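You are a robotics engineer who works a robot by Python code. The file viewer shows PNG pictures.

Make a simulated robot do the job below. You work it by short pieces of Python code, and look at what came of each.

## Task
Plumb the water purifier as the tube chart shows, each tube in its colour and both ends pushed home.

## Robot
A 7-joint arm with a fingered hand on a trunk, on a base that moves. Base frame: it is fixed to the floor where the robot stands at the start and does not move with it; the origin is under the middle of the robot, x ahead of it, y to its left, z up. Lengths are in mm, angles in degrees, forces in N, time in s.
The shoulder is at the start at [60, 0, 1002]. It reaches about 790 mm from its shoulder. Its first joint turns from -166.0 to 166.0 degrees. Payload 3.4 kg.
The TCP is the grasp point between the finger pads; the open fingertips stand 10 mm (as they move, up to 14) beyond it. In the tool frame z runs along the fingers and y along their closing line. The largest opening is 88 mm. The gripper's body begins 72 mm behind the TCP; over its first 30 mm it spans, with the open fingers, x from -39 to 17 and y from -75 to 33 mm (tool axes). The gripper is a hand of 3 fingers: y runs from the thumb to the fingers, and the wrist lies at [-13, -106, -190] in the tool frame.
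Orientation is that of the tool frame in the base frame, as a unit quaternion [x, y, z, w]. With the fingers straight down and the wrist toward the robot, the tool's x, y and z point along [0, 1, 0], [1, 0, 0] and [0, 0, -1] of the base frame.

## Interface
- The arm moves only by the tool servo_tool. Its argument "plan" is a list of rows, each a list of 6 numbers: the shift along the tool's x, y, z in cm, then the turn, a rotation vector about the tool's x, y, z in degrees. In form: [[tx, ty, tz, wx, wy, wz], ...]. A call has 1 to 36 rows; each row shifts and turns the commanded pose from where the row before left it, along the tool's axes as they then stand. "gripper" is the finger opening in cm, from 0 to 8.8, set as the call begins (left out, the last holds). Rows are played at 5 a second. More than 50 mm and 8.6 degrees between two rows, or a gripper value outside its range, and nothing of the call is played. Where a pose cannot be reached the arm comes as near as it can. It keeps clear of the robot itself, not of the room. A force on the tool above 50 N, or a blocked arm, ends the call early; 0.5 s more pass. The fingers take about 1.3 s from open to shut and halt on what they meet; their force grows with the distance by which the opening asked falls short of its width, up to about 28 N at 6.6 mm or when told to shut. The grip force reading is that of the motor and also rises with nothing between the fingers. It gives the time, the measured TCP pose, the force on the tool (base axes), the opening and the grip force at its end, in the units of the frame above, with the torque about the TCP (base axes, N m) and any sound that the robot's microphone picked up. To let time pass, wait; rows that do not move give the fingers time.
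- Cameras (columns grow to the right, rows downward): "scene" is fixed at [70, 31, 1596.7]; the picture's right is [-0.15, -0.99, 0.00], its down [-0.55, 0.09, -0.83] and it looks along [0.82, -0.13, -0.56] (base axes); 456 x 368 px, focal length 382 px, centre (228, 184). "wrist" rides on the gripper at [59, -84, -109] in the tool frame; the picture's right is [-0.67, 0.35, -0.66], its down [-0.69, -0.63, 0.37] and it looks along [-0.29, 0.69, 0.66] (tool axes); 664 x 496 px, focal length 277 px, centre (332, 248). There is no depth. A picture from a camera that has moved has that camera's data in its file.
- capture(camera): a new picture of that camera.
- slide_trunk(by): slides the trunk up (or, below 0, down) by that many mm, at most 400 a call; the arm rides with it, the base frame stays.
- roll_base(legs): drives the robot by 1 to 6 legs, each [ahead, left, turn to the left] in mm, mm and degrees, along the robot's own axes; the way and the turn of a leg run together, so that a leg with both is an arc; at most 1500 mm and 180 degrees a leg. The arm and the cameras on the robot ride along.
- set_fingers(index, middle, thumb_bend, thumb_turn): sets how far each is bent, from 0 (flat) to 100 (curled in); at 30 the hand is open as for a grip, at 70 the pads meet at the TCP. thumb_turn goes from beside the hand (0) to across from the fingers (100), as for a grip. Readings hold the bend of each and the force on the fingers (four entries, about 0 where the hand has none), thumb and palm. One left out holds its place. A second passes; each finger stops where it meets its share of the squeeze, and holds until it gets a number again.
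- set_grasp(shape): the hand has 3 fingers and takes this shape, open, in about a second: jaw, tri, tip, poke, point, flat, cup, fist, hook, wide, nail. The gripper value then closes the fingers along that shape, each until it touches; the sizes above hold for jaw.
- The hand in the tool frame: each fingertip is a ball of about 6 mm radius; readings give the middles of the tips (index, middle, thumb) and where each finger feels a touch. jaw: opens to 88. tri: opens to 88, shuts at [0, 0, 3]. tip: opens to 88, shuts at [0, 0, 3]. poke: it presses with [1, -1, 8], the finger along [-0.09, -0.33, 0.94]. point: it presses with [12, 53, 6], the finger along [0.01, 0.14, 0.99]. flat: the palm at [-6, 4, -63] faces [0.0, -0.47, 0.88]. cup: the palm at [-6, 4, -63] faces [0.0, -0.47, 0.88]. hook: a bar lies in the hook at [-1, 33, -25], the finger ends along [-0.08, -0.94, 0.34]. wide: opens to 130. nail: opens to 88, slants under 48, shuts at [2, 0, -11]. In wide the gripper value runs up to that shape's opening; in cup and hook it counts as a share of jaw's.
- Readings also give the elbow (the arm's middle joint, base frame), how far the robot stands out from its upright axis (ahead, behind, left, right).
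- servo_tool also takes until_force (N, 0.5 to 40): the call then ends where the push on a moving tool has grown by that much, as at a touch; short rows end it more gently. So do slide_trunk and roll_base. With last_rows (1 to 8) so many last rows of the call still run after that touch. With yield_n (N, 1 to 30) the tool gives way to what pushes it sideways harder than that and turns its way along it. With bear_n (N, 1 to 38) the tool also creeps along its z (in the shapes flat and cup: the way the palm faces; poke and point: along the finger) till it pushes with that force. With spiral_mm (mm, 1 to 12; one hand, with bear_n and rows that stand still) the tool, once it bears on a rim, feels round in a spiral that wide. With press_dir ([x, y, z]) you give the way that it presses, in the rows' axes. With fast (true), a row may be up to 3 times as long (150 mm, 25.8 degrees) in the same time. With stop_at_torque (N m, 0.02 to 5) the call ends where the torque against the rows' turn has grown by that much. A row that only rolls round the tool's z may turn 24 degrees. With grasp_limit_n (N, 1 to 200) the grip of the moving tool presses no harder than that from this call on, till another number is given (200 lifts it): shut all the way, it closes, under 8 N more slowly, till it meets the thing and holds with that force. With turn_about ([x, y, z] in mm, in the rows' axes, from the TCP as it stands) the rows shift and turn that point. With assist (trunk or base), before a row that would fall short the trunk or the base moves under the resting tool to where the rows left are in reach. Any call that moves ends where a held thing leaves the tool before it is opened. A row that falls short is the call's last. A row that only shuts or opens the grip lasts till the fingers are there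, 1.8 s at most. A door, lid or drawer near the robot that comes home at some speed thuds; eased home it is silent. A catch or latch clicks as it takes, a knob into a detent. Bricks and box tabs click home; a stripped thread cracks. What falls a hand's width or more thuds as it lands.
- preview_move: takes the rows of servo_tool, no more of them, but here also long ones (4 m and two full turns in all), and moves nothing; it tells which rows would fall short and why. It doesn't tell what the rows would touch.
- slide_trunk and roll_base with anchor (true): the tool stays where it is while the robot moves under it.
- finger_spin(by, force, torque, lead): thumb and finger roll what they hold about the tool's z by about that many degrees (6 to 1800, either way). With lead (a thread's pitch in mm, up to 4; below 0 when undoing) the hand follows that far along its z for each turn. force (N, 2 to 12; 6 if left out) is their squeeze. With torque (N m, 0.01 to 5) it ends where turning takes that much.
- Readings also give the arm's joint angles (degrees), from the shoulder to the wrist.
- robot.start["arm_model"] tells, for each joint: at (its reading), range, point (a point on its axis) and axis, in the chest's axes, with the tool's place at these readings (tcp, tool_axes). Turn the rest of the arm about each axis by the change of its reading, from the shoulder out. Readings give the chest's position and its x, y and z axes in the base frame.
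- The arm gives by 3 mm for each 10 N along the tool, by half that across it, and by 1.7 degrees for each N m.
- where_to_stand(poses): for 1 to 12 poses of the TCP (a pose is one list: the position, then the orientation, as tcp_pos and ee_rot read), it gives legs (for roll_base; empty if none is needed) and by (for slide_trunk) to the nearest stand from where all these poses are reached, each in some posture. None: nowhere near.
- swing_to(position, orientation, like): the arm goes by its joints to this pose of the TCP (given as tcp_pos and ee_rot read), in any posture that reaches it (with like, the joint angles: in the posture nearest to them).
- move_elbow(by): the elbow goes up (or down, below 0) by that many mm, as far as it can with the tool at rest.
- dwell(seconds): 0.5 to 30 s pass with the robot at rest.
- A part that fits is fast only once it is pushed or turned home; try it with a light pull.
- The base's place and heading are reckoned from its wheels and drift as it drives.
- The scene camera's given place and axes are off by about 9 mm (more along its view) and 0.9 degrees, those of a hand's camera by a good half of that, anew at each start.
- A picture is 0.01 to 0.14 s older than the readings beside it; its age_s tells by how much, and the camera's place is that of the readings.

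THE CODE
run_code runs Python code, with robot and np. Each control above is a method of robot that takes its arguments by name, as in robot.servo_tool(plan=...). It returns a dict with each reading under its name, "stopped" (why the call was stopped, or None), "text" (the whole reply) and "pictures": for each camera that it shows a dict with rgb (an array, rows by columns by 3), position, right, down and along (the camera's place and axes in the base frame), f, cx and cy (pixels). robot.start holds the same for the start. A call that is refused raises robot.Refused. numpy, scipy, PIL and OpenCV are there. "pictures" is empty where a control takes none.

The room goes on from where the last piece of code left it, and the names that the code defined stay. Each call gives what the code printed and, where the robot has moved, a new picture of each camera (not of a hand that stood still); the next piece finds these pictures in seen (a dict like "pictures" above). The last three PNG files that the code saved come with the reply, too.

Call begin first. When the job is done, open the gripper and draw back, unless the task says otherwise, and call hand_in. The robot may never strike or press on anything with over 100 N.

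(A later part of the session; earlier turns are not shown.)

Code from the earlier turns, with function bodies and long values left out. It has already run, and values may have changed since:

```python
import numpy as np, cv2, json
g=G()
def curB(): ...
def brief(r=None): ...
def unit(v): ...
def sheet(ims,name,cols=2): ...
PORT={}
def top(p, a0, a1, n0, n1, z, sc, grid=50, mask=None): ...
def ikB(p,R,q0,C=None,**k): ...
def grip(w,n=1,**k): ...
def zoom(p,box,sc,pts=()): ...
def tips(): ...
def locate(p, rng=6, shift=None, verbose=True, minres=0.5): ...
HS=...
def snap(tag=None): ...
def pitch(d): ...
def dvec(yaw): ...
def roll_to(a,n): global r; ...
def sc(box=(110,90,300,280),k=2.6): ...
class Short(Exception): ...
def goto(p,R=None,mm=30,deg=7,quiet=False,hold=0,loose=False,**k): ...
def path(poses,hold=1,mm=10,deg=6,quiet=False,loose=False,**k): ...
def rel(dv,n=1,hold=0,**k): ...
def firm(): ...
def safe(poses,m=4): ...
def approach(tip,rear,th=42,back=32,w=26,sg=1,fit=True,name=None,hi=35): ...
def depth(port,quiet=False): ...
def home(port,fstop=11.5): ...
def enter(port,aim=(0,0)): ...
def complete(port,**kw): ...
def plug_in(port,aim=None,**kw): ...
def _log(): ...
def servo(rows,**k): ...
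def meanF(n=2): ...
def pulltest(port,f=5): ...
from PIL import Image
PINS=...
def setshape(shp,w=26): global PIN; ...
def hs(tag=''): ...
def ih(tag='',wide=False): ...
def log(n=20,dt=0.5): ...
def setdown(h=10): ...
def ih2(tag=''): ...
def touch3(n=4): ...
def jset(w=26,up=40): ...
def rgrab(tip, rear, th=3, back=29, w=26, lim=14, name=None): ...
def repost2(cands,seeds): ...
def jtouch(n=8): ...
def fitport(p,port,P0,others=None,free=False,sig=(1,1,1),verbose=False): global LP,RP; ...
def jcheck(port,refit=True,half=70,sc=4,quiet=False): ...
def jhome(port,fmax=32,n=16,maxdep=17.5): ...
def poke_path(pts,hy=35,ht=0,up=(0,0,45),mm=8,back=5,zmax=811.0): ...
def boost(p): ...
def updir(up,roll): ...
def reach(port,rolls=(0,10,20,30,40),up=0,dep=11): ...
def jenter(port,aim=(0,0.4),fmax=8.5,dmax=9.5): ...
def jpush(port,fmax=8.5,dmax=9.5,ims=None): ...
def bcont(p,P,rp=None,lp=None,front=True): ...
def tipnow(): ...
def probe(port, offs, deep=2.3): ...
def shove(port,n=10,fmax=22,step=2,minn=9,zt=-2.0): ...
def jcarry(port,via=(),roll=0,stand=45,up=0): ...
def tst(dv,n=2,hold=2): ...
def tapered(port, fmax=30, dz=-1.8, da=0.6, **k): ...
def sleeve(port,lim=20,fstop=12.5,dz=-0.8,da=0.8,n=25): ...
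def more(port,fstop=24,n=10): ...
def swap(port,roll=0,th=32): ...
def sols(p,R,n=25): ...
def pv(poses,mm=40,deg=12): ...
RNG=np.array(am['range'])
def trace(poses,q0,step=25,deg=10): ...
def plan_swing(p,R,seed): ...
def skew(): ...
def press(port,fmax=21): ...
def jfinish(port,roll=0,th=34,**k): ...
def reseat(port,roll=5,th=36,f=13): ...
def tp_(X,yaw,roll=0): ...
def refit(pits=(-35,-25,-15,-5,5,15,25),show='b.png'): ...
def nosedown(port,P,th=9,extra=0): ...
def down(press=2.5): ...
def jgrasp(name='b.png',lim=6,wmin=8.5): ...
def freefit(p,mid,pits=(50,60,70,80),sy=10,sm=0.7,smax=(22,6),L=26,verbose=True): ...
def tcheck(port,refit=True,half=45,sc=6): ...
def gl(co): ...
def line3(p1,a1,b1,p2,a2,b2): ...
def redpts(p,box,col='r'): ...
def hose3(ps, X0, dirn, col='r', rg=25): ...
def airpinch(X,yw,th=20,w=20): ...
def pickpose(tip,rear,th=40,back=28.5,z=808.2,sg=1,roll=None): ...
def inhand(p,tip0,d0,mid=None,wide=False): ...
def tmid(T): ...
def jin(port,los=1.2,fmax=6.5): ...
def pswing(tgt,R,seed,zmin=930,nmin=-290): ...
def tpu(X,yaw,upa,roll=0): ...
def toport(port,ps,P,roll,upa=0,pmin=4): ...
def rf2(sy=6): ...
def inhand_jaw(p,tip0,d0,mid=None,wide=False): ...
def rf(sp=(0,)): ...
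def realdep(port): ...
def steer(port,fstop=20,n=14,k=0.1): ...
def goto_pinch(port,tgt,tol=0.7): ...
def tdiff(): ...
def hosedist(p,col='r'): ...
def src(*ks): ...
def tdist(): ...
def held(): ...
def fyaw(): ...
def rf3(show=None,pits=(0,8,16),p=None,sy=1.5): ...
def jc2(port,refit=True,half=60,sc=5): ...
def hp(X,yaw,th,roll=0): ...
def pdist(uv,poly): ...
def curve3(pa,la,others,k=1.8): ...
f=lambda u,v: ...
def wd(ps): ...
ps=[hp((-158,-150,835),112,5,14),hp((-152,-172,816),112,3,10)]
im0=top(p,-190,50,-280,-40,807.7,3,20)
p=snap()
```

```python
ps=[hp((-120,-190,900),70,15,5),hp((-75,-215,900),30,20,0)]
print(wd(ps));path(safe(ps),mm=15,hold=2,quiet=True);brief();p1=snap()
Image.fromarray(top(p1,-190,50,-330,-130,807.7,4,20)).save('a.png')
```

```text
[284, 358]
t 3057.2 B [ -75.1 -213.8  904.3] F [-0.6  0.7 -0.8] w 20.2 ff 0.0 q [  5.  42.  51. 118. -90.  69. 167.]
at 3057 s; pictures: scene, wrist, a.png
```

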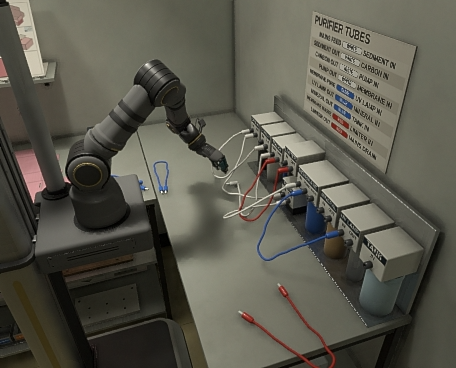

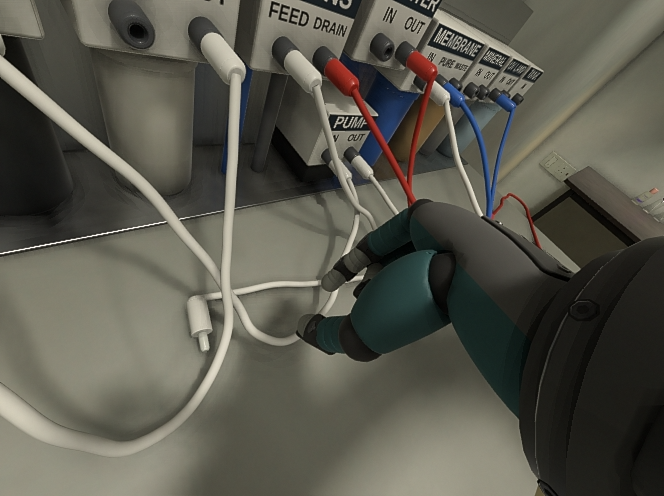

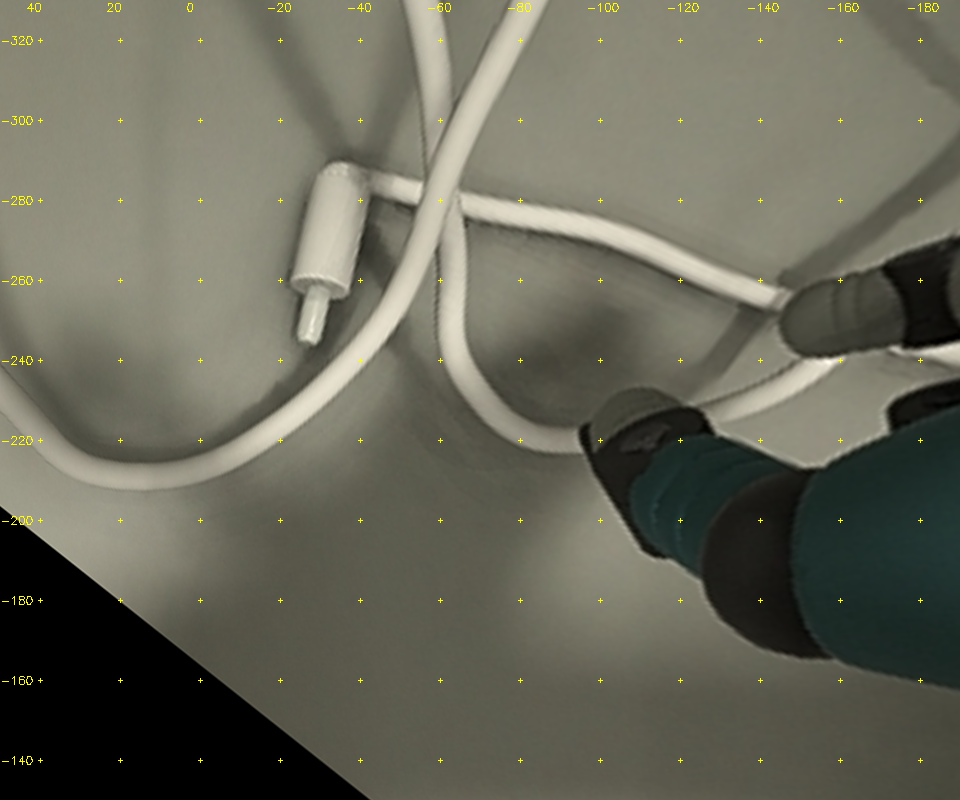

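```python
print(RNG.T);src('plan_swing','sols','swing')
t=hp((-170,-150,965),30,15,0);path(safe([hp((-90,-190,960),35,15,0)]),mm=20,quiet=True);brief()
print(pswing(t[0],t[1],[-80,45,-55,125,20,20,100],zmin=920));brief();p2=snap()
Image.fromarray(top(p2,-260,-20,-330,-130,805,4,20)).save('a.png')
```

```text
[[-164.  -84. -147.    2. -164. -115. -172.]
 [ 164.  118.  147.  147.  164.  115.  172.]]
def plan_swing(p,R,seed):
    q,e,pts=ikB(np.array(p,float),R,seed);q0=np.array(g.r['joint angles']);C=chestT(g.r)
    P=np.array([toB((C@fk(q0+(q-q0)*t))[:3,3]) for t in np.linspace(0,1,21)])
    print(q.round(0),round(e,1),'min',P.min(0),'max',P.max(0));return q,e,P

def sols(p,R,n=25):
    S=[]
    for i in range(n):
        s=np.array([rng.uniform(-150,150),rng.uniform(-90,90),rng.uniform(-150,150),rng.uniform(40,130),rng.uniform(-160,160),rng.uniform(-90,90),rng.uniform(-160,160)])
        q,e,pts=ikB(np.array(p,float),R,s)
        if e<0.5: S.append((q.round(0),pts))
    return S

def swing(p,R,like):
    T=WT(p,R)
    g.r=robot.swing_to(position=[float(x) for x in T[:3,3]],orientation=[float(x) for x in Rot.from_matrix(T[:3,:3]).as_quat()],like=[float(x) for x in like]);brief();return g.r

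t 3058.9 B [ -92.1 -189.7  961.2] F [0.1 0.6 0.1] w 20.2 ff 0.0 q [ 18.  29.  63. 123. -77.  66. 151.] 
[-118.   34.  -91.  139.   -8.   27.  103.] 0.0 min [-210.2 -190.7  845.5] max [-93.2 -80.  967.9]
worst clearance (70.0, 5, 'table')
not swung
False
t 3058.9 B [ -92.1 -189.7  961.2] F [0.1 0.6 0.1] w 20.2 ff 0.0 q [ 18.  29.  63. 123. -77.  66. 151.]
at 3059 s; pictures: scene, wrist, a.png
```

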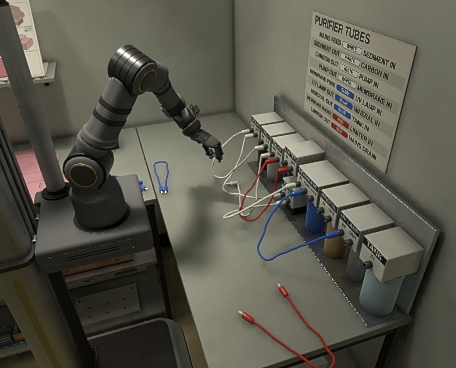

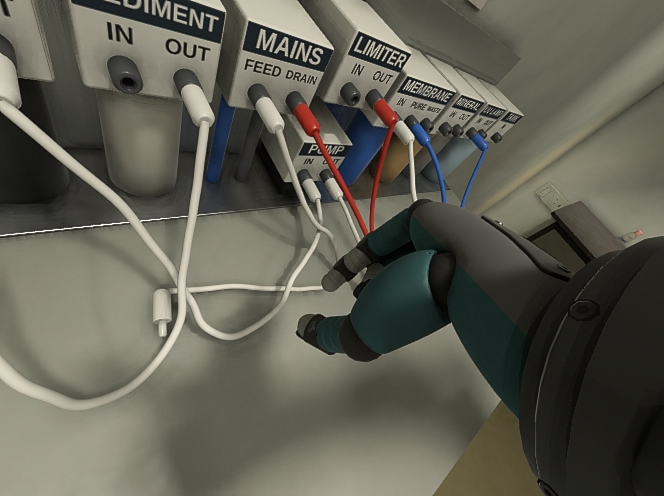

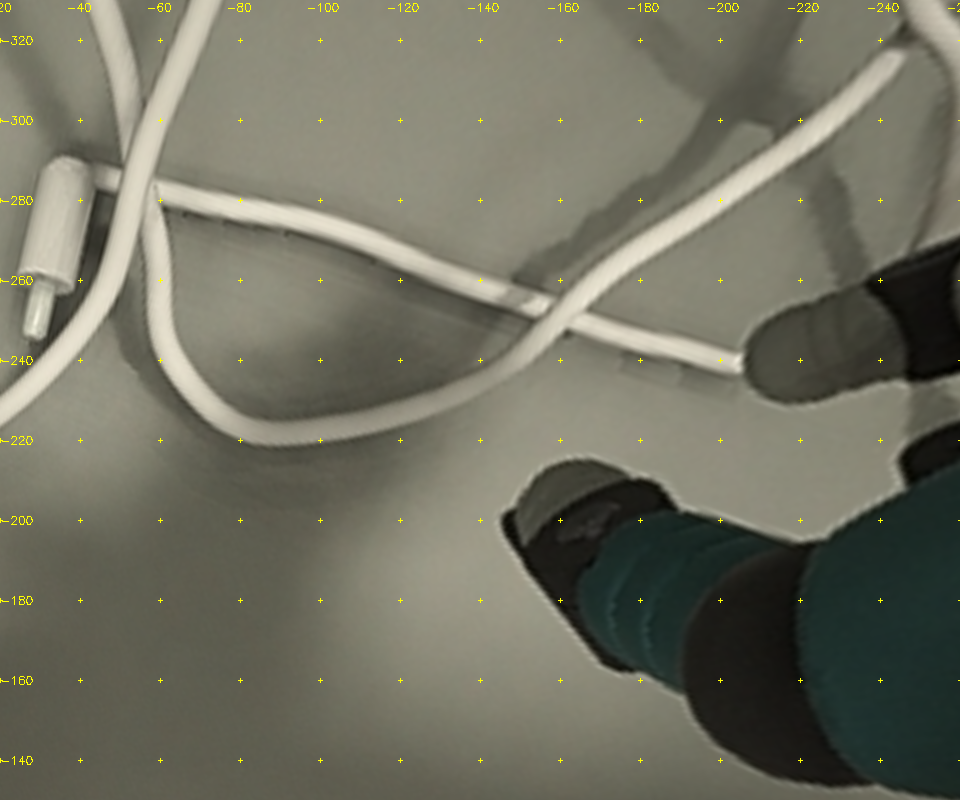

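```python
ps=[hp((-245,-215,965),55,12,8)];print(wd(ps));path(safe(ps),mm=20,hold=2,quiet=True);brief();p3=snap()
Image.fromarray(top(p3,-300,-60,-330,-130,805,4,20)).save('a.png');Image.fromarray(sc((200,150,300,230),8)).save('b.png')
```

```text
[304]
t 3061.0 B [-246.4 -215.6  968.7] F [0.1 0.4 0.8] w 20.2 ff 0.1 q [ 70.  20.  76. 130. -68.  29.  96.]
at 3061 s; pictures: scene, wrist, a.png, b.png
```

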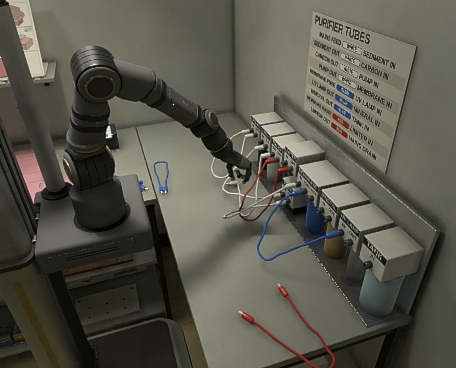

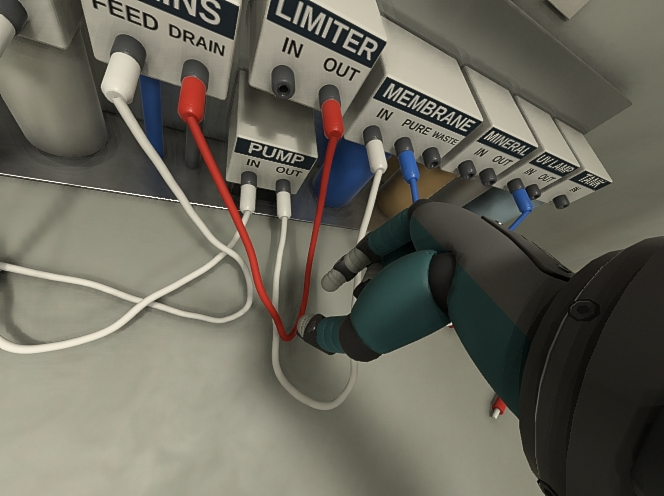

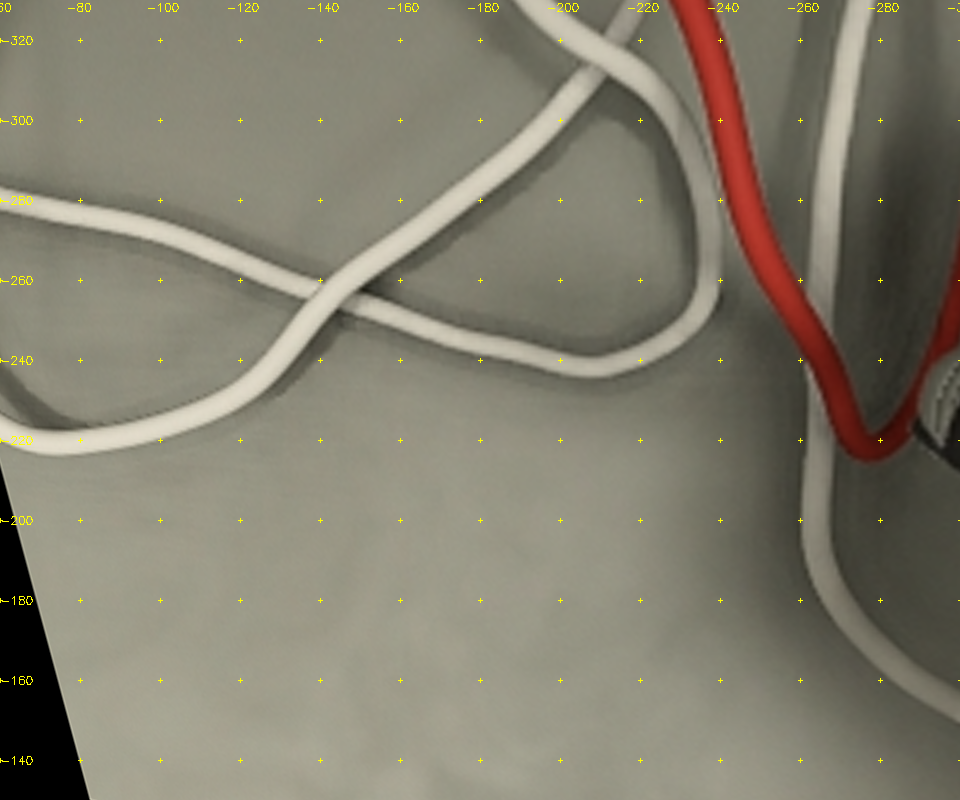

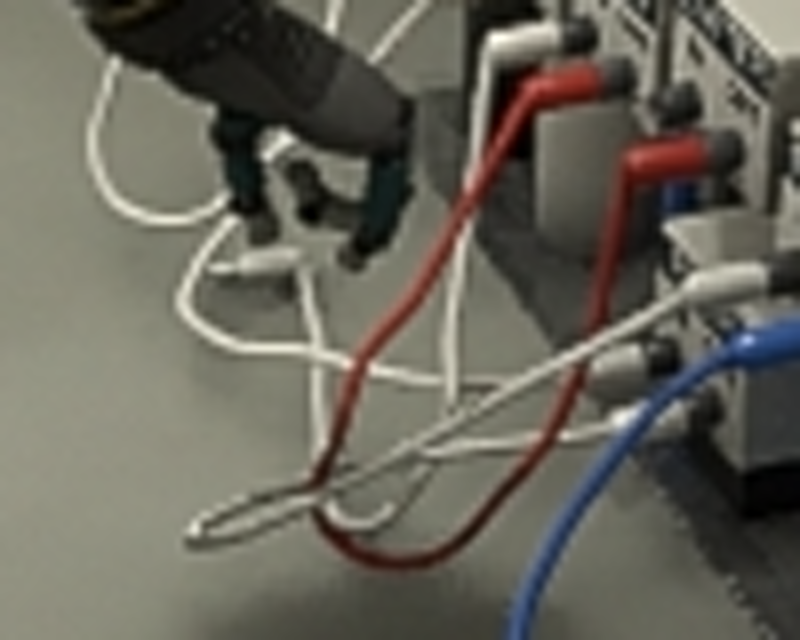

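```python
Fe3=curve3(p2,[(281,138),(292,175),(310,212),(328,232),(338,255)],[(p3,[(120,100),(160,165),(200,225),(235,257),(249,285),(246,308),(225,320)])],k=1);print()
Dr3=curve3(p2,[(316,138),(340,188),(362,230)],[(p3,[(193,120),(225,185),(250,250),(268,305),(287,338)])],k=1);print()
W33=curve3(p2,[(319,232),(305,260),(290,285),(275,315),(255,333),(232,340),(205,325),(190,297)],[(p3,[(248,215),(225,250),(185,280),(148,302),(112,330),(60,345),(20,348),(0,343)])],k=1)
def dens(L,step=5):
    return np.concatenate([np.linspace(a,b,int(np.linalg.norm(b-a)/step)+2) for a,b in zip(L[:-1],L[1:])])
def hclear(p_,R_,L):
    Y=dens(np.array(L,float));return min((round(float(np.linalg.norm(Y-(p_+R_@np.array(c,float)),axis=1).min()-rad-3),1),i) for i,(c,rad) in enumerate(HS))
for X in ((-172,-247,806.5),(-187,-243,806.5)):
  for th in (0,15):
    for roll in (0,-8):
        t=hp(X,76,th,roll);print(X,th,roll,[hclear(*t,L) for L in (Fe3,np.vstack([Dr3,[[-255,-195,850]]]),W33[:6])],wd([t]))
```

```text
[-134.  -333.6  952. ] 0.3
[-152.7 -321.7  920.1] 0.0
[-179.8 -300.5  885.4] 0.0
[-211.1 -285.5  860.4] 0.1
[-230.6 -263.8  833.9] 0.0

[-171.5 -335.1  953.4] 0.2
[-200.  -300.5  921.9] 0.1
[-223.6 -260.3  896.7] 0.1

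[-201.9 -289.8  856.7] 0.0
[-172.4 -263.8  846.4] 0.1
[-145.5 -243.5  839.3] 0.1
[-110.8 -216.5  851.8] 0.0
[ -98.1 -213.6  822.9] 7.0
[ -82.1 -219.7  802.4] 2.0
[ -59.4 -237.3  823.1] 22.7
[ -13.  -185.4 1034.3] 30.0
(-172, -247, 806.5) 0 0 [(1.9, 7), (11.4, 7), (-14.1, 6)] [350]
(-172, -247, 806.5) 0 -8 [(5.1, 6), (14.5, 7), (-8.1, 6)] [335]
(-172, -247, 806.5) 15 0 [(-2.8, 6), (-2.9, 8), (-12.8, 4)] [333]
(-172, -247, 806.5) 15 -8 [(-0.1, 6), (0.4, 7), (-9.2, 4)] [319]
(-187, -243, 806.5) 0 0 [(-6.8, 6), (-0.1, 7), (-14.4, 4)] [343]
(-187, -243, 806.5) 0 -8 [(-1.1, 6), (2.4, 7), (-8.0, 4)] [328]
(-187, -243, 806.5) 15 0 [(-13.8, 6), (-13.0, 8), (-5.8, 4)] [328]
(-187, -243, 806.5) 15 -8 [(-6.1, 6), (-12.2, 7), (-1.4, 4)] [313]
at 3061 s; pictures: none, as the robot has not moved
```

```python
grip(18,1)
ps=[hp((-200,-170,900),76,8,-4),hp((-178,-205,845),76,5,-7),hp((-178,-243,816),76,5,-7)];print(wd(ps))
path(safe(ps),mm=12,hold=2,quiet=True);brief();im0=zoom(snap(),(220,240,380,350),5)
rel([0,-1,-12],8,0,until_force=1.8);brief();print(tips())
servo([[0]*6]*3,gripper=0,grasp_limit_n=7,bear_n=1.5);hs();print(tdist(),tips())
im1=zoom(snap(),(220,240,380,350),5);sheet([im0,im1],'a.png',2)
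```

```text
[230, 277, 321]
t 3065.6 B [-178.5 -243.8  816.9] F [-0.5  0.8 -0.9] w 18.7 ff 0.1 q [  32.   56.   46.  126. -141.   51.  136.] 
t 3067.7 B [-178.5 -243.   812.6] F [-0.7  0.5  2.5] w 15.9 ff 0.1 q [  32.   57.   46.  125. -142.   52.  136.] STOP:stopped in row 7: the force on the tool changed by as much as was asked; the commanded pose now lies on the row's line, as far along as the tool got
[[-181.7 -258.4  810.7]
 [-187.  -233.4  850.6]
 [-174.7 -228.5  807.7]]
 t 3069.3 w 0.1 ff 7.4 [0.0, 0.1, 0.0, 0.0, 0.1] touch None tips [1.7, 3.9, 5.1] [-0.1, -5.1, 3.7] 
9.0 [[-177.7 -250.5  808.5]
 [-186.4 -235.9  855.5]
 [-177.4 -241.2  808.6]]
at 3069 s; pictures: scene, wrist, a.png
```

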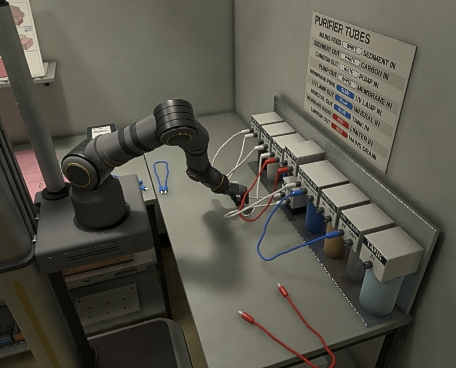

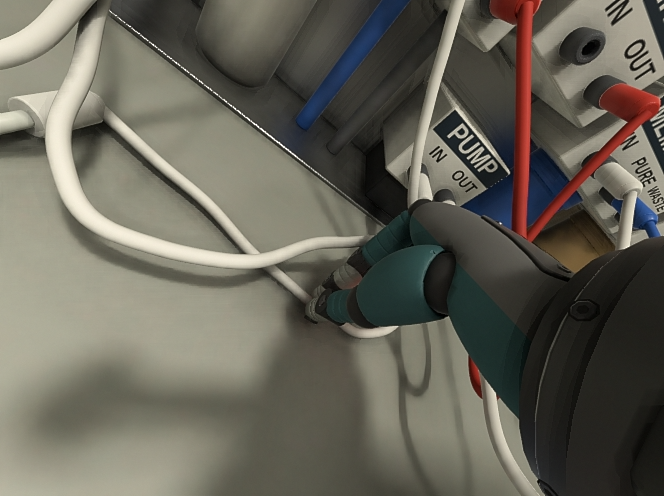

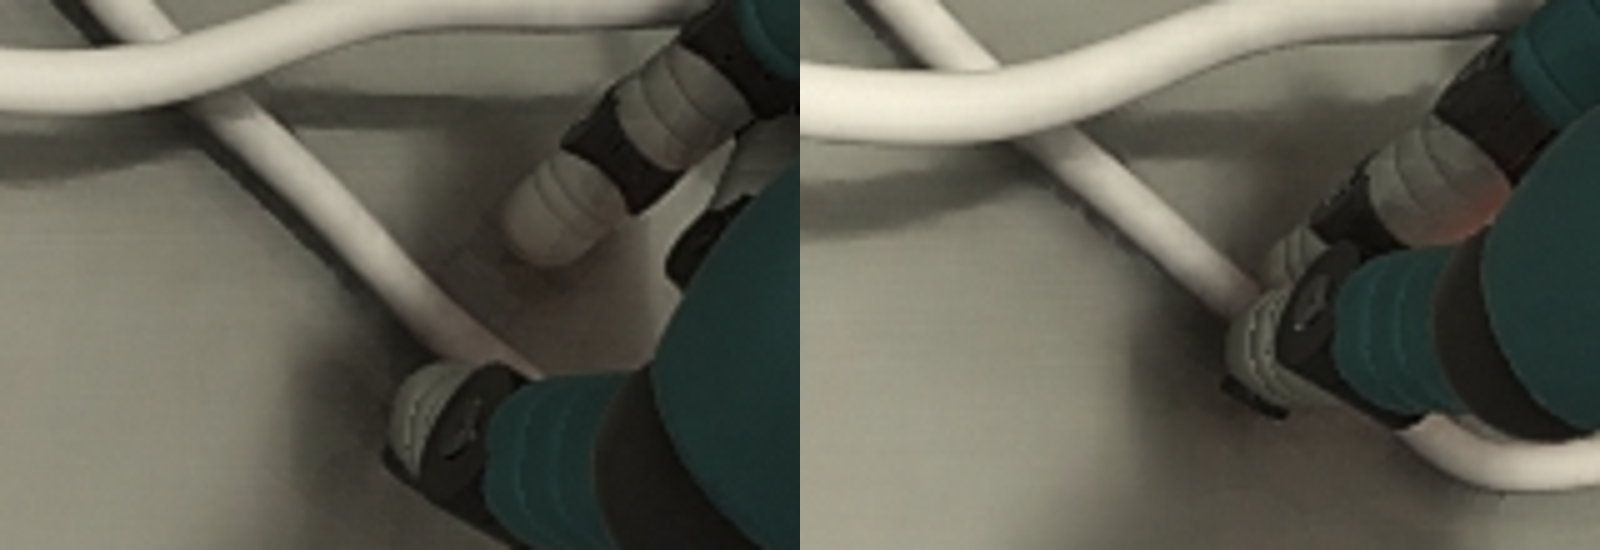

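```python
grip(16,2,grasp_limit_n=200);goto(*hp((-178,-245,813),76,4,0),hold=1,quiet=True)
rel([0,0,-9],7,0,until_force=2.2);brief();print(tips()[[0,2]])
grip(0,3,grasp_limit_n=7);hs();print(tdist(),tips()[[0,2]])
Image.fromarray(zoom(snap(),(220,240,380,350),5)).save('a.png')
```

```text
t 3074.0 B [-179.  -245.1  809.7] F [-0.3 -0.5  1.2] w 15.5 ff 0.1 q [  31.   55.   46.  122. -130.   44.  127.] STOP:stopped in row 7: the force on the tool changed by as much as was asked; the commanded pose now lies on the row's line, as far along as the tool got
[[-182.1 -258.3  806.6]
 [-174.7 -231.   807.3]]
 t 3075.2 w 0.2 ff 6.8 [0.0, 0.1, 0.1, 0.1, 0.1] touch None tips [1.1, 7.6, 4.0] [-0.5, -6.3, 3.9] 
13.9 [[-178.4 -251.6  808.5]
 [-176.7 -237.8  808.5]]
at 3075 s; pictures: scene, wrist, a.png
```

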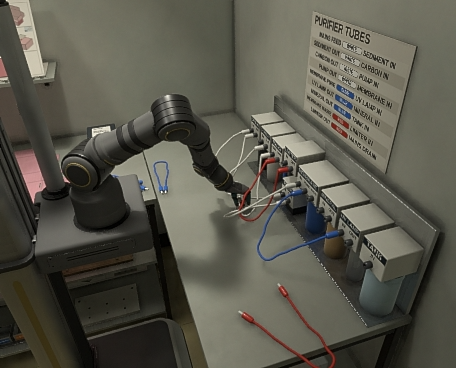

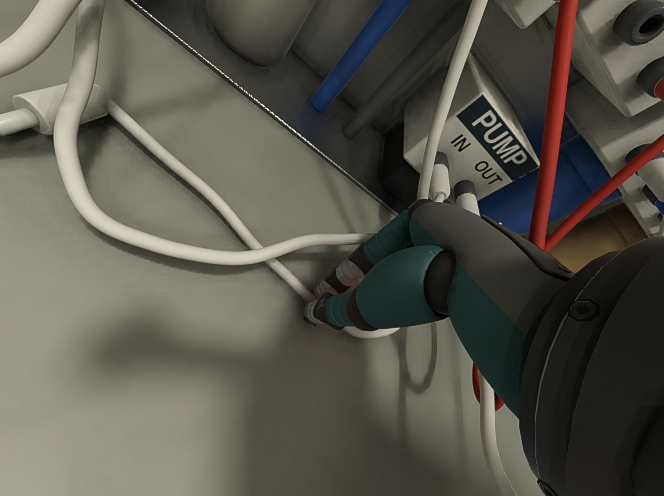

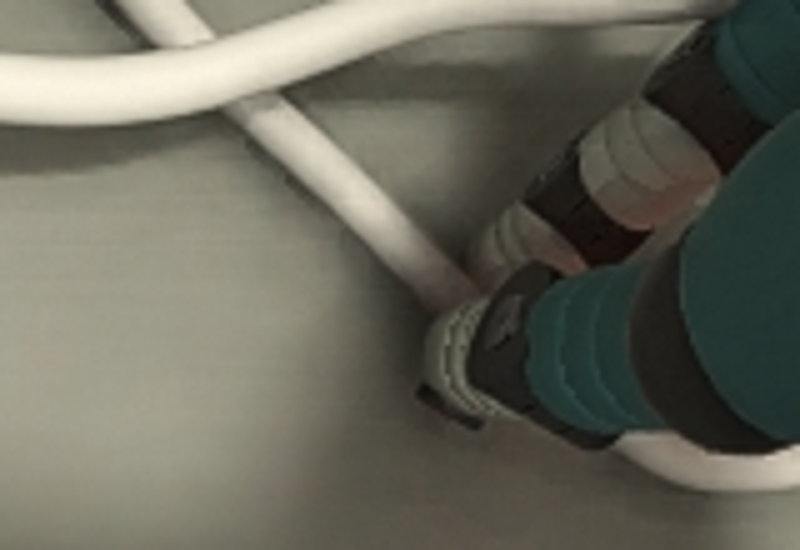

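```python
ps=[hp((-160,-205,810),90,3,0),hp((-142,-168,811),108,2,2),hp((-135,-145,811),122,0,4)];print(wd(ps))
path(safe(ps,0),mm=8,deg=4,hold=1,quiet=True);brief();print(tdist())
p=snap();Image.fromarray(top(p,-170,70,-300,-60,807.7,3.5,20)).save('a.png')
```

```text
[306, 284, 277]
t 3079.1 B [-132.1 -146.5  813.1] F [ 0.1 -0.8  1.1] w 0.2 ff 6.8 q [  36.   47.   46.  137. -150.   24.  110.] 
13.2
at 3080 s; pictures: scene, wrist, a.png
```

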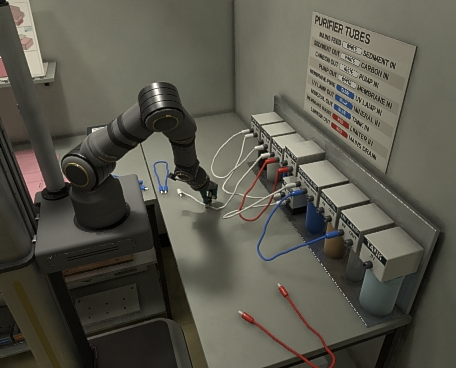

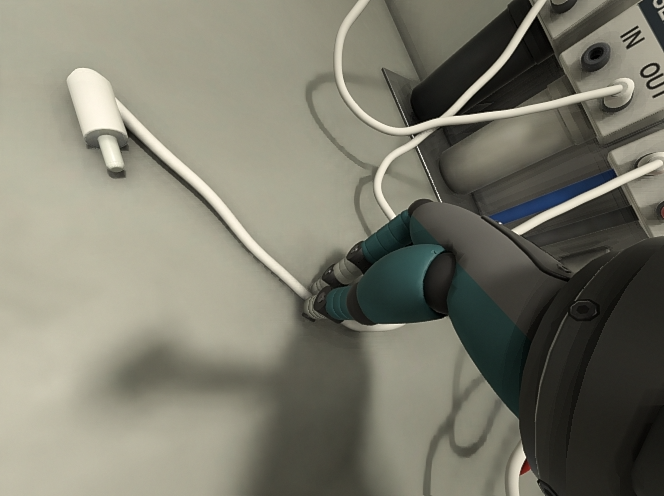

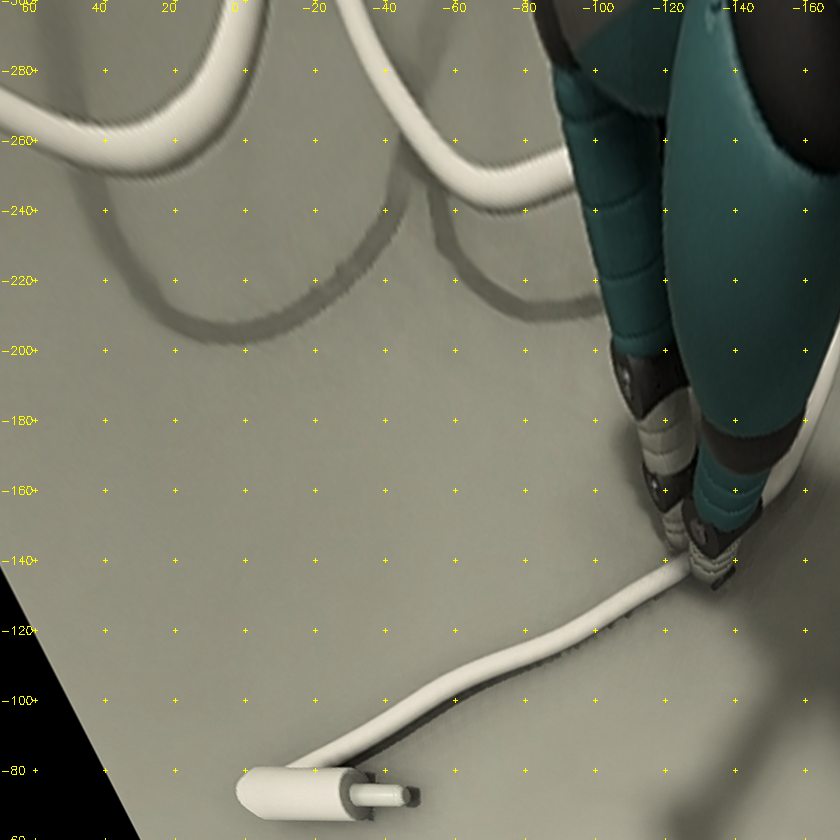

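```python
ps=[hp((-150,-175,809),118,1,2),hp((-170,-208,808),112,2,0)]
path(safe(ps,0),mm=6,deg=4,hold=1,quiet=True);print(tdist())
grip(20,2,grasp_limit_n=200);rel([0,12,45],3,3);brief()
p=snap();Image.fromarray(top(p,-170,70,-300,-60,807.7,3.5,20)).save('a.png')
```

```text
13.2
t 3088.1 B [-171.9 -197.   854.5] F [ 0.6  0.3 -0.3] w 18.7 ff 0.2 q [  48.   44.   53.  133. -142.   19.  104.]
at 3088 s; pictures: scene, wrist, a.png
```

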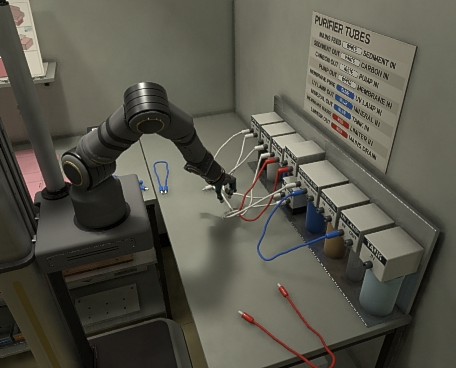

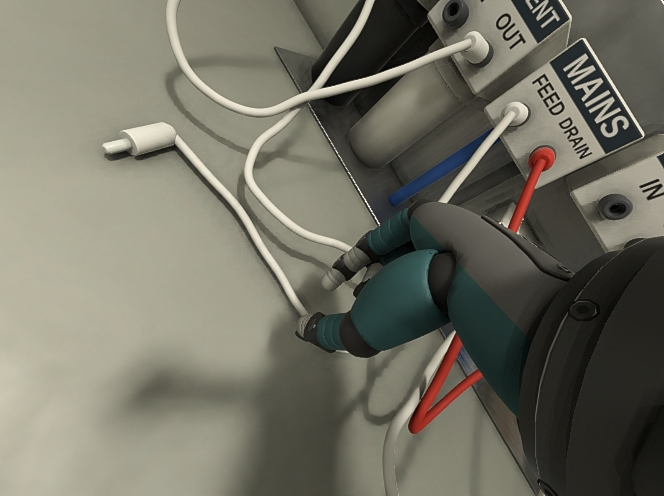

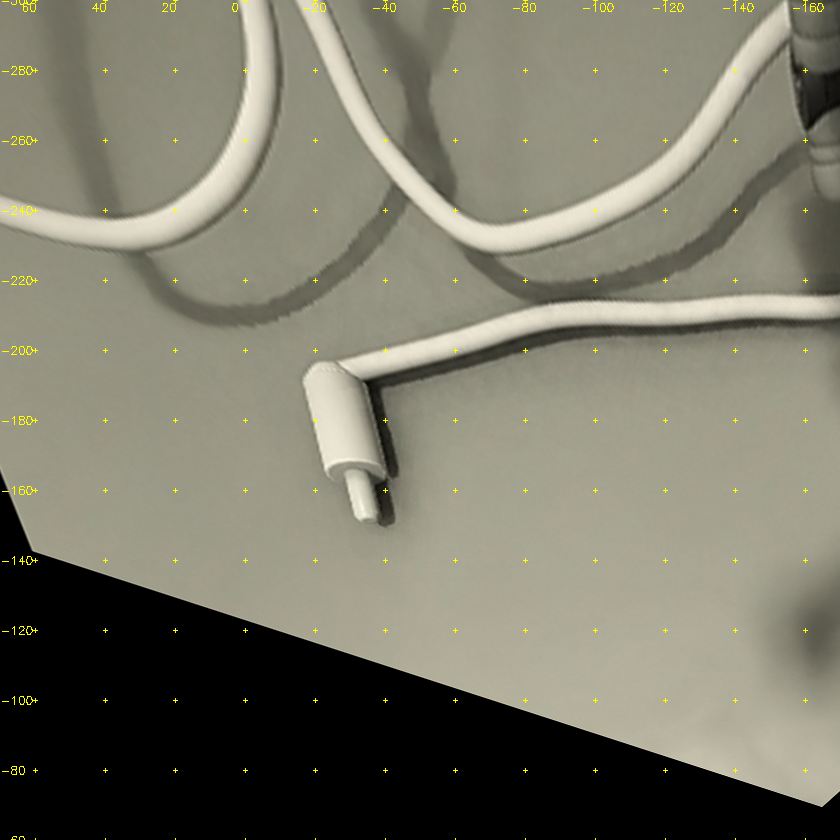

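```python
g.dir=unit([np.cos(np.radians(11)),0,np.sin(np.radians(11))]);g.tip=PINS['tri']+g.dir*25.5
P=np.array([-35,-367.8,958.8])
def carryps(rear,y0,P,roll,port_up=0):
    c=np.array([rear[0],rear[1],0.])
    out=[tpu(c+dvec(y0)*44+[0,0,807.7],y0,0,0),tpu(c+dvec(y0-10)*44+[0,0,870],y0-10,0,0)]
    for y in np.linspace(y0-10,30,4)[1:]:
        t=(y0-10-y)/(y0-40);out.append(tpu(c+[-15*t,-35*t,870+85*t**0.7]+dvec(y)*44,y,0,roll*t))
    out+=[tpu(P+[0,40,3],0,port_up,roll),tpu(P+[0,-10,0],0,port_up,roll)];return out
for sh in ((0,0,0),(8,45,0)):
  for y0 in (197,150):
    ps=[(p_+sh,R_) for p_,R_ in carryps((-22,-195),y0,P,3)]
    seen_=[]
    for seed in ([110,-60,125,100,20,30,80],[5,50,-51,100,21,60,132],[-50,40,-30,130,-30,-30,30],[-50,60,-60,60,20,80,110],[130,-70,120,50,35,75,125]):
        Q,e,m,st_=trace(ps[::-1],seed);print(sh,y0,round(e,1),'margin',m.round(0),'step',round(st_),'port',Q[0].round(0),'pick',Q[-1].round(0))
  print(wd(ps))
```

```text
(0, 0, 0) 197 14.5 margin [24.  1. 17. 12. 60. 16. 43.] step 26 port [140. -83. 101.  14.  42.  99. 117.] pick [ 128.  -73.  130.   84.   88.   85. -129.]
(0, 0, 0) 197 1.4 margin [ 92.  36.  88.  12. 126.  17.  50.] step 29 port [-39.  82. -59.  14.  23.  98. 119.] pick [  -0.   61.   24.   84.   21.   51. -104.]
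(0, 0, 0) 197 1.4 margin [ 92.  38.  96.  12. 126.  18.  50.] step 29 port [-38.  80. -43.  14.   7.  97. 120.] pick [  -0.   61.   24.   84.   21.   51. -104.]
(0, 0, 0) 197 1.4 margin [ 92.  38.  96.  12. 126.  18.  50.] step 29 port [-38.  80. -41.  14.   5.  97. 121.] pick [  -0.   61.   24.   84.   21.   51. -104.]
(0, 0, 0) 197 14.5 margin [24.  1. 17. 12. 60. 16. 43.] step 26 port [140. -83. 101.  14.  42.  99. 117.] pick [ 128.  -73.  130.   84.   88.   85. -129.]
(0, 0, 0) 150 14.5 margin [24.  1. 18. 12. 49. 16. 55.] step 31 port [140. -83. 101.  14.  42.  99. 117.] pick [ 115.  -65.  129.  110.  115.   65. -110.]
(0, 0, 0) 150 1.4 margin [91. 36. 88. 12. 97. 17. 50.] step 39 port [-39.  82. -59.  14.  23.  98. 119.] pick [ 20.  60.  45. 110.  -8.   6. -47.]
(0, 0, 0) 150 1.4 margin [91. 38. 96. 12. 97. 18. 50.] step 39 port [-38.  80. -43.  14.   7.  97. 120.] pick [ 20.  60.  45. 110.  -8.   6. -47.]
(0, 0, 0) 150 1.4 margin [91. 38. 96. 12. 97. 18. 50.] step 39 port [-38.  80. -41.  14.   5.  97. 121.] pick [ 20.  60.  45. 110.  -8.   6. -47.]
(0, 0, 0) 150 14.5 margin [24.  1. 18. 12. 49. 16. 55.] step 31 port [140. -83. 101.  14.  42.  99. 117.] pick [ 115.  -65.  129.  110.  115.   65. -110.]
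[387, 359, 340, 374, 439, 535, 576]
(8, 45, 0) 197 0.0 margin [44. 12. 17. 18. 57. 31. 38.] step 34 port [118. -72. 114.  52.  25.  84. 114.] pick [ 120.  -68.  130.   97.   90.   83. -134.]
(8, 45, 0) 197 0.0 margin [ 80.  54.  88.  18. 105.  33.  48.] step 33 port [-55.  64. -43.  52.   3.  82. 122.] pick [   2.   56.   28.   97.   21.   43. -104.]
(8, 45, 0) 197 0.0 margin [ 80.  53.  88.  18. 105.  33.  48.] step 33 port [-56.  65. -46.  52.   6.  82. 121.] pick [   2.   56.   28.   97.   21.   43. -104.]
(8, 45, 0) 197 0.0 margin [ 80.  54.  88.  18. 105.  33.  48.] step 33 port [-56.  64. -44.  52.   5.  82. 122.] pick [   2.   56.   28.   97.   21.   43. -104.]
(8, 45, 0) 197 0.0 margin [44. 12. 17. 18. 57. 31. 38.] step 34 port [118. -72. 114.  52.  25.  84. 114.] pick [ 120.  -68.  130.   97.   90.   83. -134.]
(8, 45, 0) 150 0.0 margin [46. 12. 18. 17. 44. 31. 58.] step 41 port [118. -72. 114.  52.  25.  84. 114.] pick [ 107.  -62.  129.  120.  120.   64. -114.]
(8, 45, 0) 150 0.0 margin [78. 54. 98. 17. 88. 33. 48.] step 19 port [-55.  64. -43.  52.   3.  82. 122.] pick [-24.  42.  -1. 120. -76. -30.  48.]
(8, 45, 0) 150 0.0 margin [78. 53. 98. 17. 88. 33. 48.] step 19 port [-56.  65. -46.  52.   6.  82. 121.] pick [-24.  42.  -1. 120. -76. -30.  48.]
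(8, 45, 0) 150 0.0 margin [78. 54. 98. 17. 88. 33. 48.] step 19 port [-56.  64. -44.  52.   5.  82. 122.] pick [-24.  42.  -1. 120. -76. -30.  48.]
(8, 45, 0) 150 0.0 margin [46. 12. 18. 17. 44. 31. 58.] step 41 port [118. -72. 114.  52.  25.  84. 114.] pick [ 107.  -62.  129.  120.  120.   64. -114.]
[350, 321, 307, 346, 412, 505, 544]
at 3088 s; pictures: none, as the robot has not moved
```

```python
ps=[hp((-150,-190,930),105,0,6),hp((-60,-150,985),100,0,10)];print(wd(ps));path(safe(ps),mm=20,quiet=True);brief()
r=g.r;roll_to(-260,238);roll_to(-260,196)
p=snap();f=locate(p,rng=10);print(f(PORT['Si'])-PORT['Si'] if f else None);Image.fromarray(sc((0,150,280,368),4)).save('a.png')
```

```text
[300, 323]
t 3090.9 B [ -60.  -150.5  988.2] F [-0.9  0.2  1. ] w 18.5 ff 0.1 q [ 34.   9.  69. 127. -39.  30.  53.] 
leg [ 0.6 -7.5  0.1]
None [925.4, 309.7, -80.1] [439.0, 275.0, 274.0, 264.0] [-256.8  240.2 1108.6]
t 3091.8 B [ -64.8 -150.6  986.7] F [ 0.6  0.3 -0.2] w 18.5 ff 0.1 q [ 34.   9.  69. 127. -39.  30.  53.] 
leg [41.7 -4.5  0. ]
None [926.6, 266.3, -80.0] [438.0, 269.0, 271.0, 263.0] [-261.   198.4 1108.5]
t 3092.8 B [ -69.8 -191.8  987.5] F [ 0.2  0.7 -0.1] w 18.5 ff 0.0 q [ 34.   9.  69. 127. -39.  30.  53.] 
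locate 8 feat; cost 0.5 shift [-0.1  1.8 -0.3] rot [ 0.1 -0.   0. ]
[ 0.   2.  -0.5]
at 3093 s; pictures: scene, wrist, a.png
```

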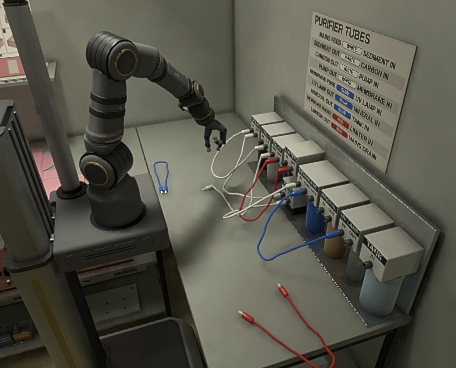

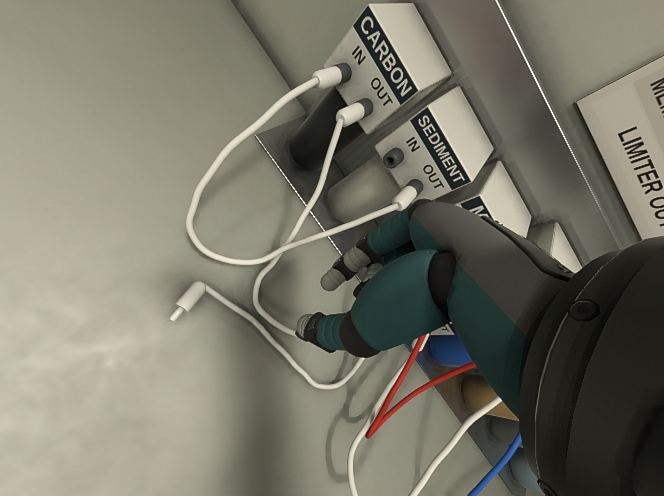

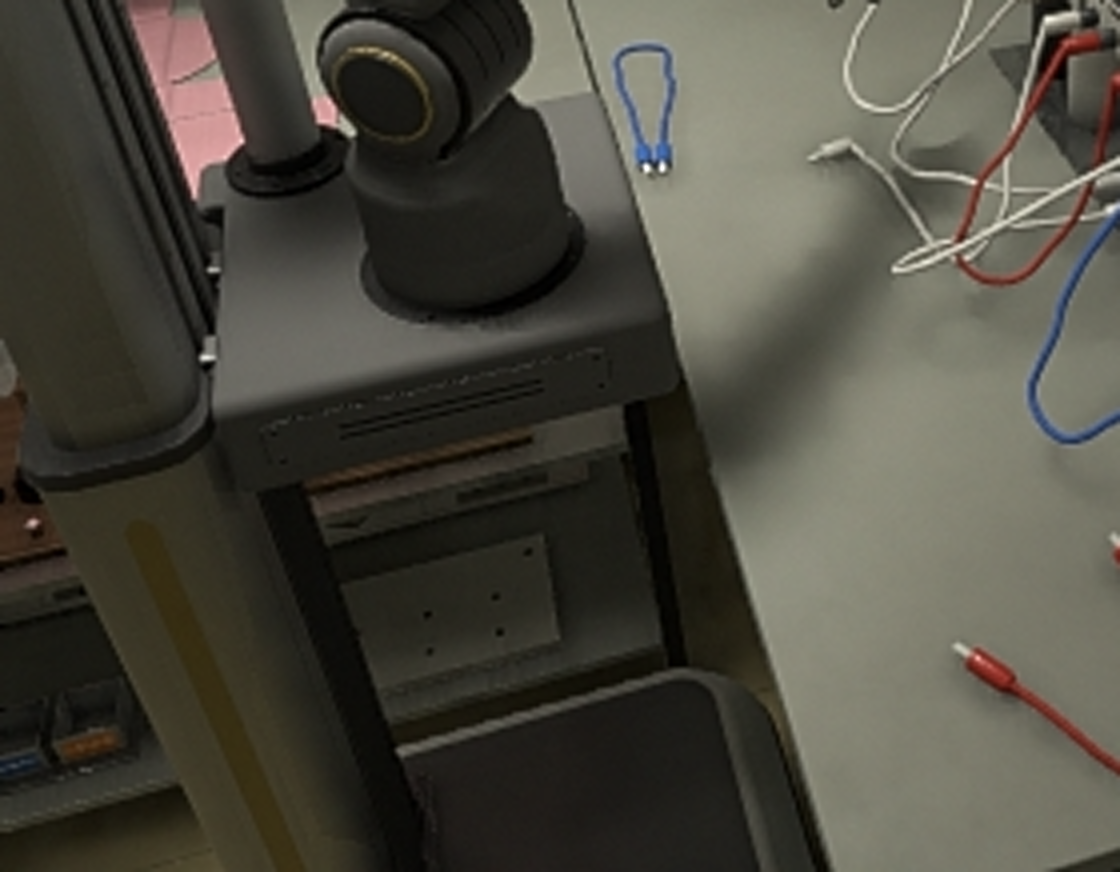

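```python
setshape('tri',25)
t=hp((-20,-150,930),197,11,0);print(wd([t]))
print(pswing(t[0],t[1],[2,50,28,100,21,43,-104],zmin=900));p=snap();Image.fromarray(top(p,-110,50,-250,-90,807.7,5,10)).save('a.png')
```

```text
[397]
[  3.  34.  31. 107.  28.  52. -98.] 0.0 min [ -73.9 -192.7  932.9] max [ -19.4 -147.9  988.4]
worst clearance (101.2, 6, 31)
t 3098.9 B [ -18.1 -150.6  933.3] F [-0.2  0.1  0. ] w 26.3 ff 0.1 q [  3.  33.  31. 107.  28.  52. -98.] 
True
at 3099 s; pictures: scene, wrist, a.png
```

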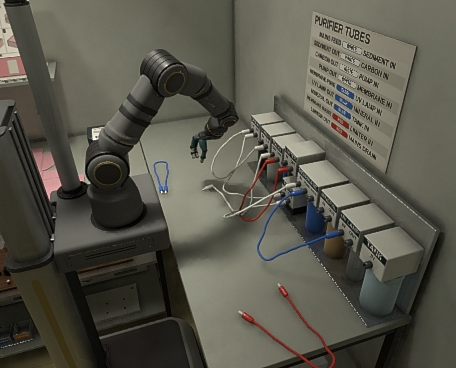

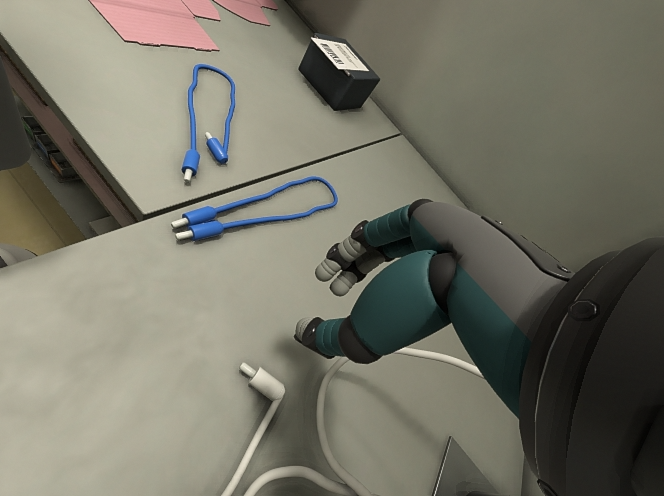

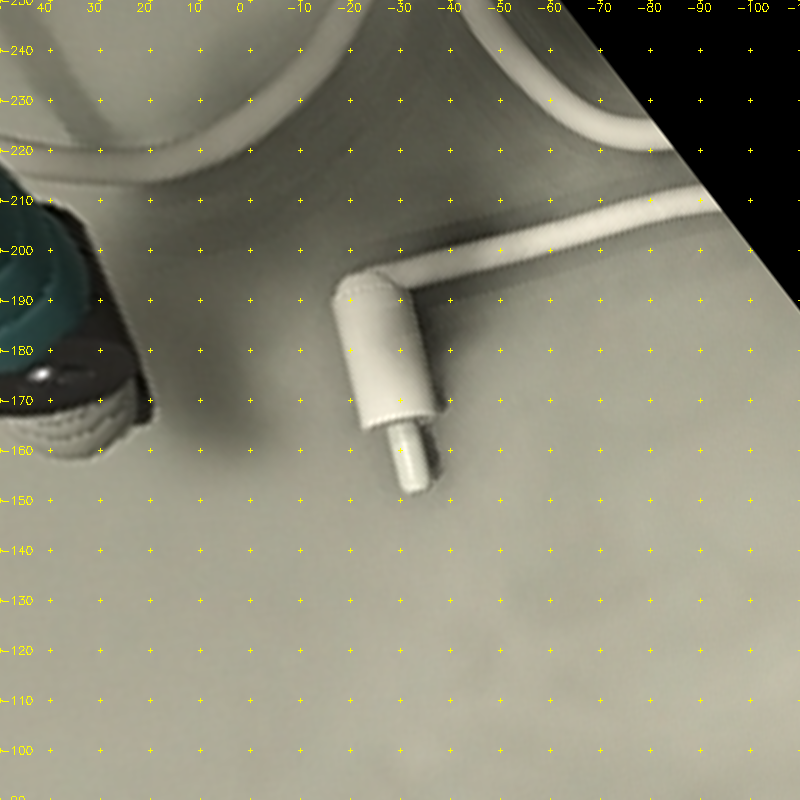

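```python
tip=(-33,-151.5);rear=(-23.5,-194)
try: approach(tip,rear,th=11,back=25.5,name='c.png',hi=25,w=25)
except Short as ex: print('SHORT',ex)
P=np.array([-33.8,-367.2,958.6]);ps=carryps(rear,193,P,3)[1:];print([p_.round(0) for p_,_ in ps]);pv(ps,40,8)
```

```text
clear (35.4, 5, 'table') (51.1, 12, 35)
t 3100.9 B [ -27.  -176.1  821. ] F [-0.5  0.2  0.1] w 26.3 ff 0.0 q [   4.   54.   28.   99.   27.   42. -106.] 
fit [ -36.1 -150.7  807.6] [-12.8  55.8  -0.1] 5.4
[array([ -24., -176.,  873.]), array([ -15., -194.,  912.]), array([ -16., -221.,  937.]), array([ -30., -245.,  958.]), array([ -34., -301.,  965.]), array([ -34., -351.,  962.])]
every row is in reach
fingertips at the last pose, as now bent (base frame): [[1228.0, -243.0, 962.0], [1226.0, -229.0, 960.0], [1263.0, -230.0, 964.0]]
at 3101 s; pictures: scene, wrist, c.png
```

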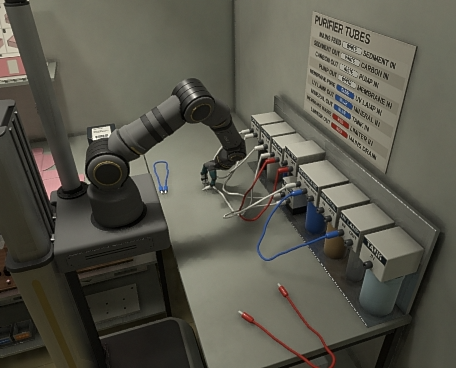

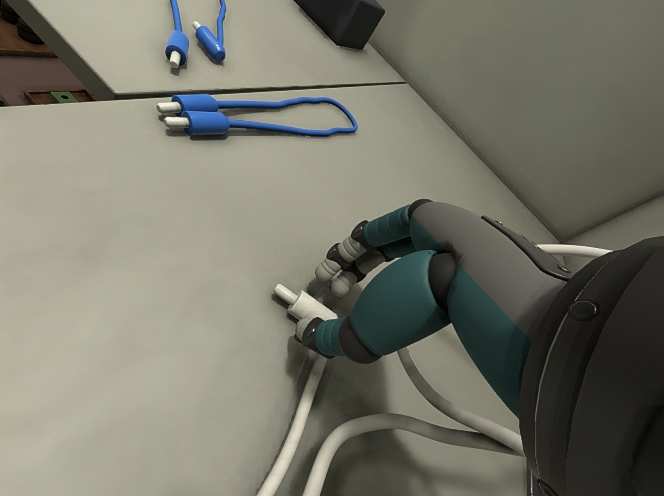

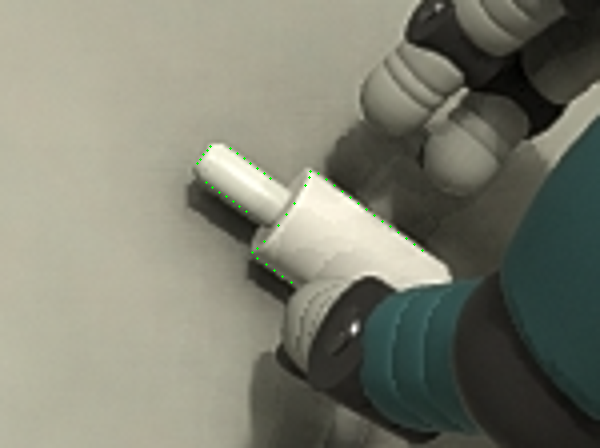

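```python
ok=jgrasp(lim=8,wmin=4);print(ok,g.tip,pitch(g.dir),g.r['gripper_width'],g.r['fingertips'],g.r['bend'],tdist())
```

```text
[ 1.3 -0.6  0.5] [810.8 808.  808. ]
down t 3104.5 w 24.2 ff 0.0 [0.1, 1.4, 0.0, 0.0, 1.6] touch [None, [-11.2, 16.9, 9.8], [-5.5, -21.2, 10.3]] tips [6.8, 17.7, 2.9] [-0.6, -19.4, 2.9] stopped in row 10: the force on the tool changed by as much as was asked; the commanded pose now lies on the row's line, as far along as the tool got
shut t 3105.9 w 9.6 ff 7.7 [4.3, 5.8, 0.1, 0.0, 8.6] touch [[7.8, 6.7, 4.2], [-7.8, 7.4, 5.9], [0.0, -6.9, 2.8]] tips [8.4, 10.9, 4.3] [0.1, -11.8, 1.9] 
on table: tip [25.5 -1.9  7.5] pitch 11.3 yaw -0.0 c 7.2
touch [ 7.9  7.3  3.9 -7.1  6.9  2.8 -0.1 -7.8  3.5] yaw 1.5 mid [ 0.1 -0.3  3.4] axis there [ 0.3 -1.8  2.4]
inhand [25.3 -2.4  8.7] 13.1 c 9.2 w 7.3 ff 5.4
True [25.3 -2.4  8.7] 13.1 7.3 [[8.4, 10.9, 4.3], [-7.0, 10.6, 4.4], [0.3, -11.8, 3.6]] [64.0, 65.0, 67.0, 100.0] 22.6
at 3108 s; pictures: scene, wrist, b.png
```

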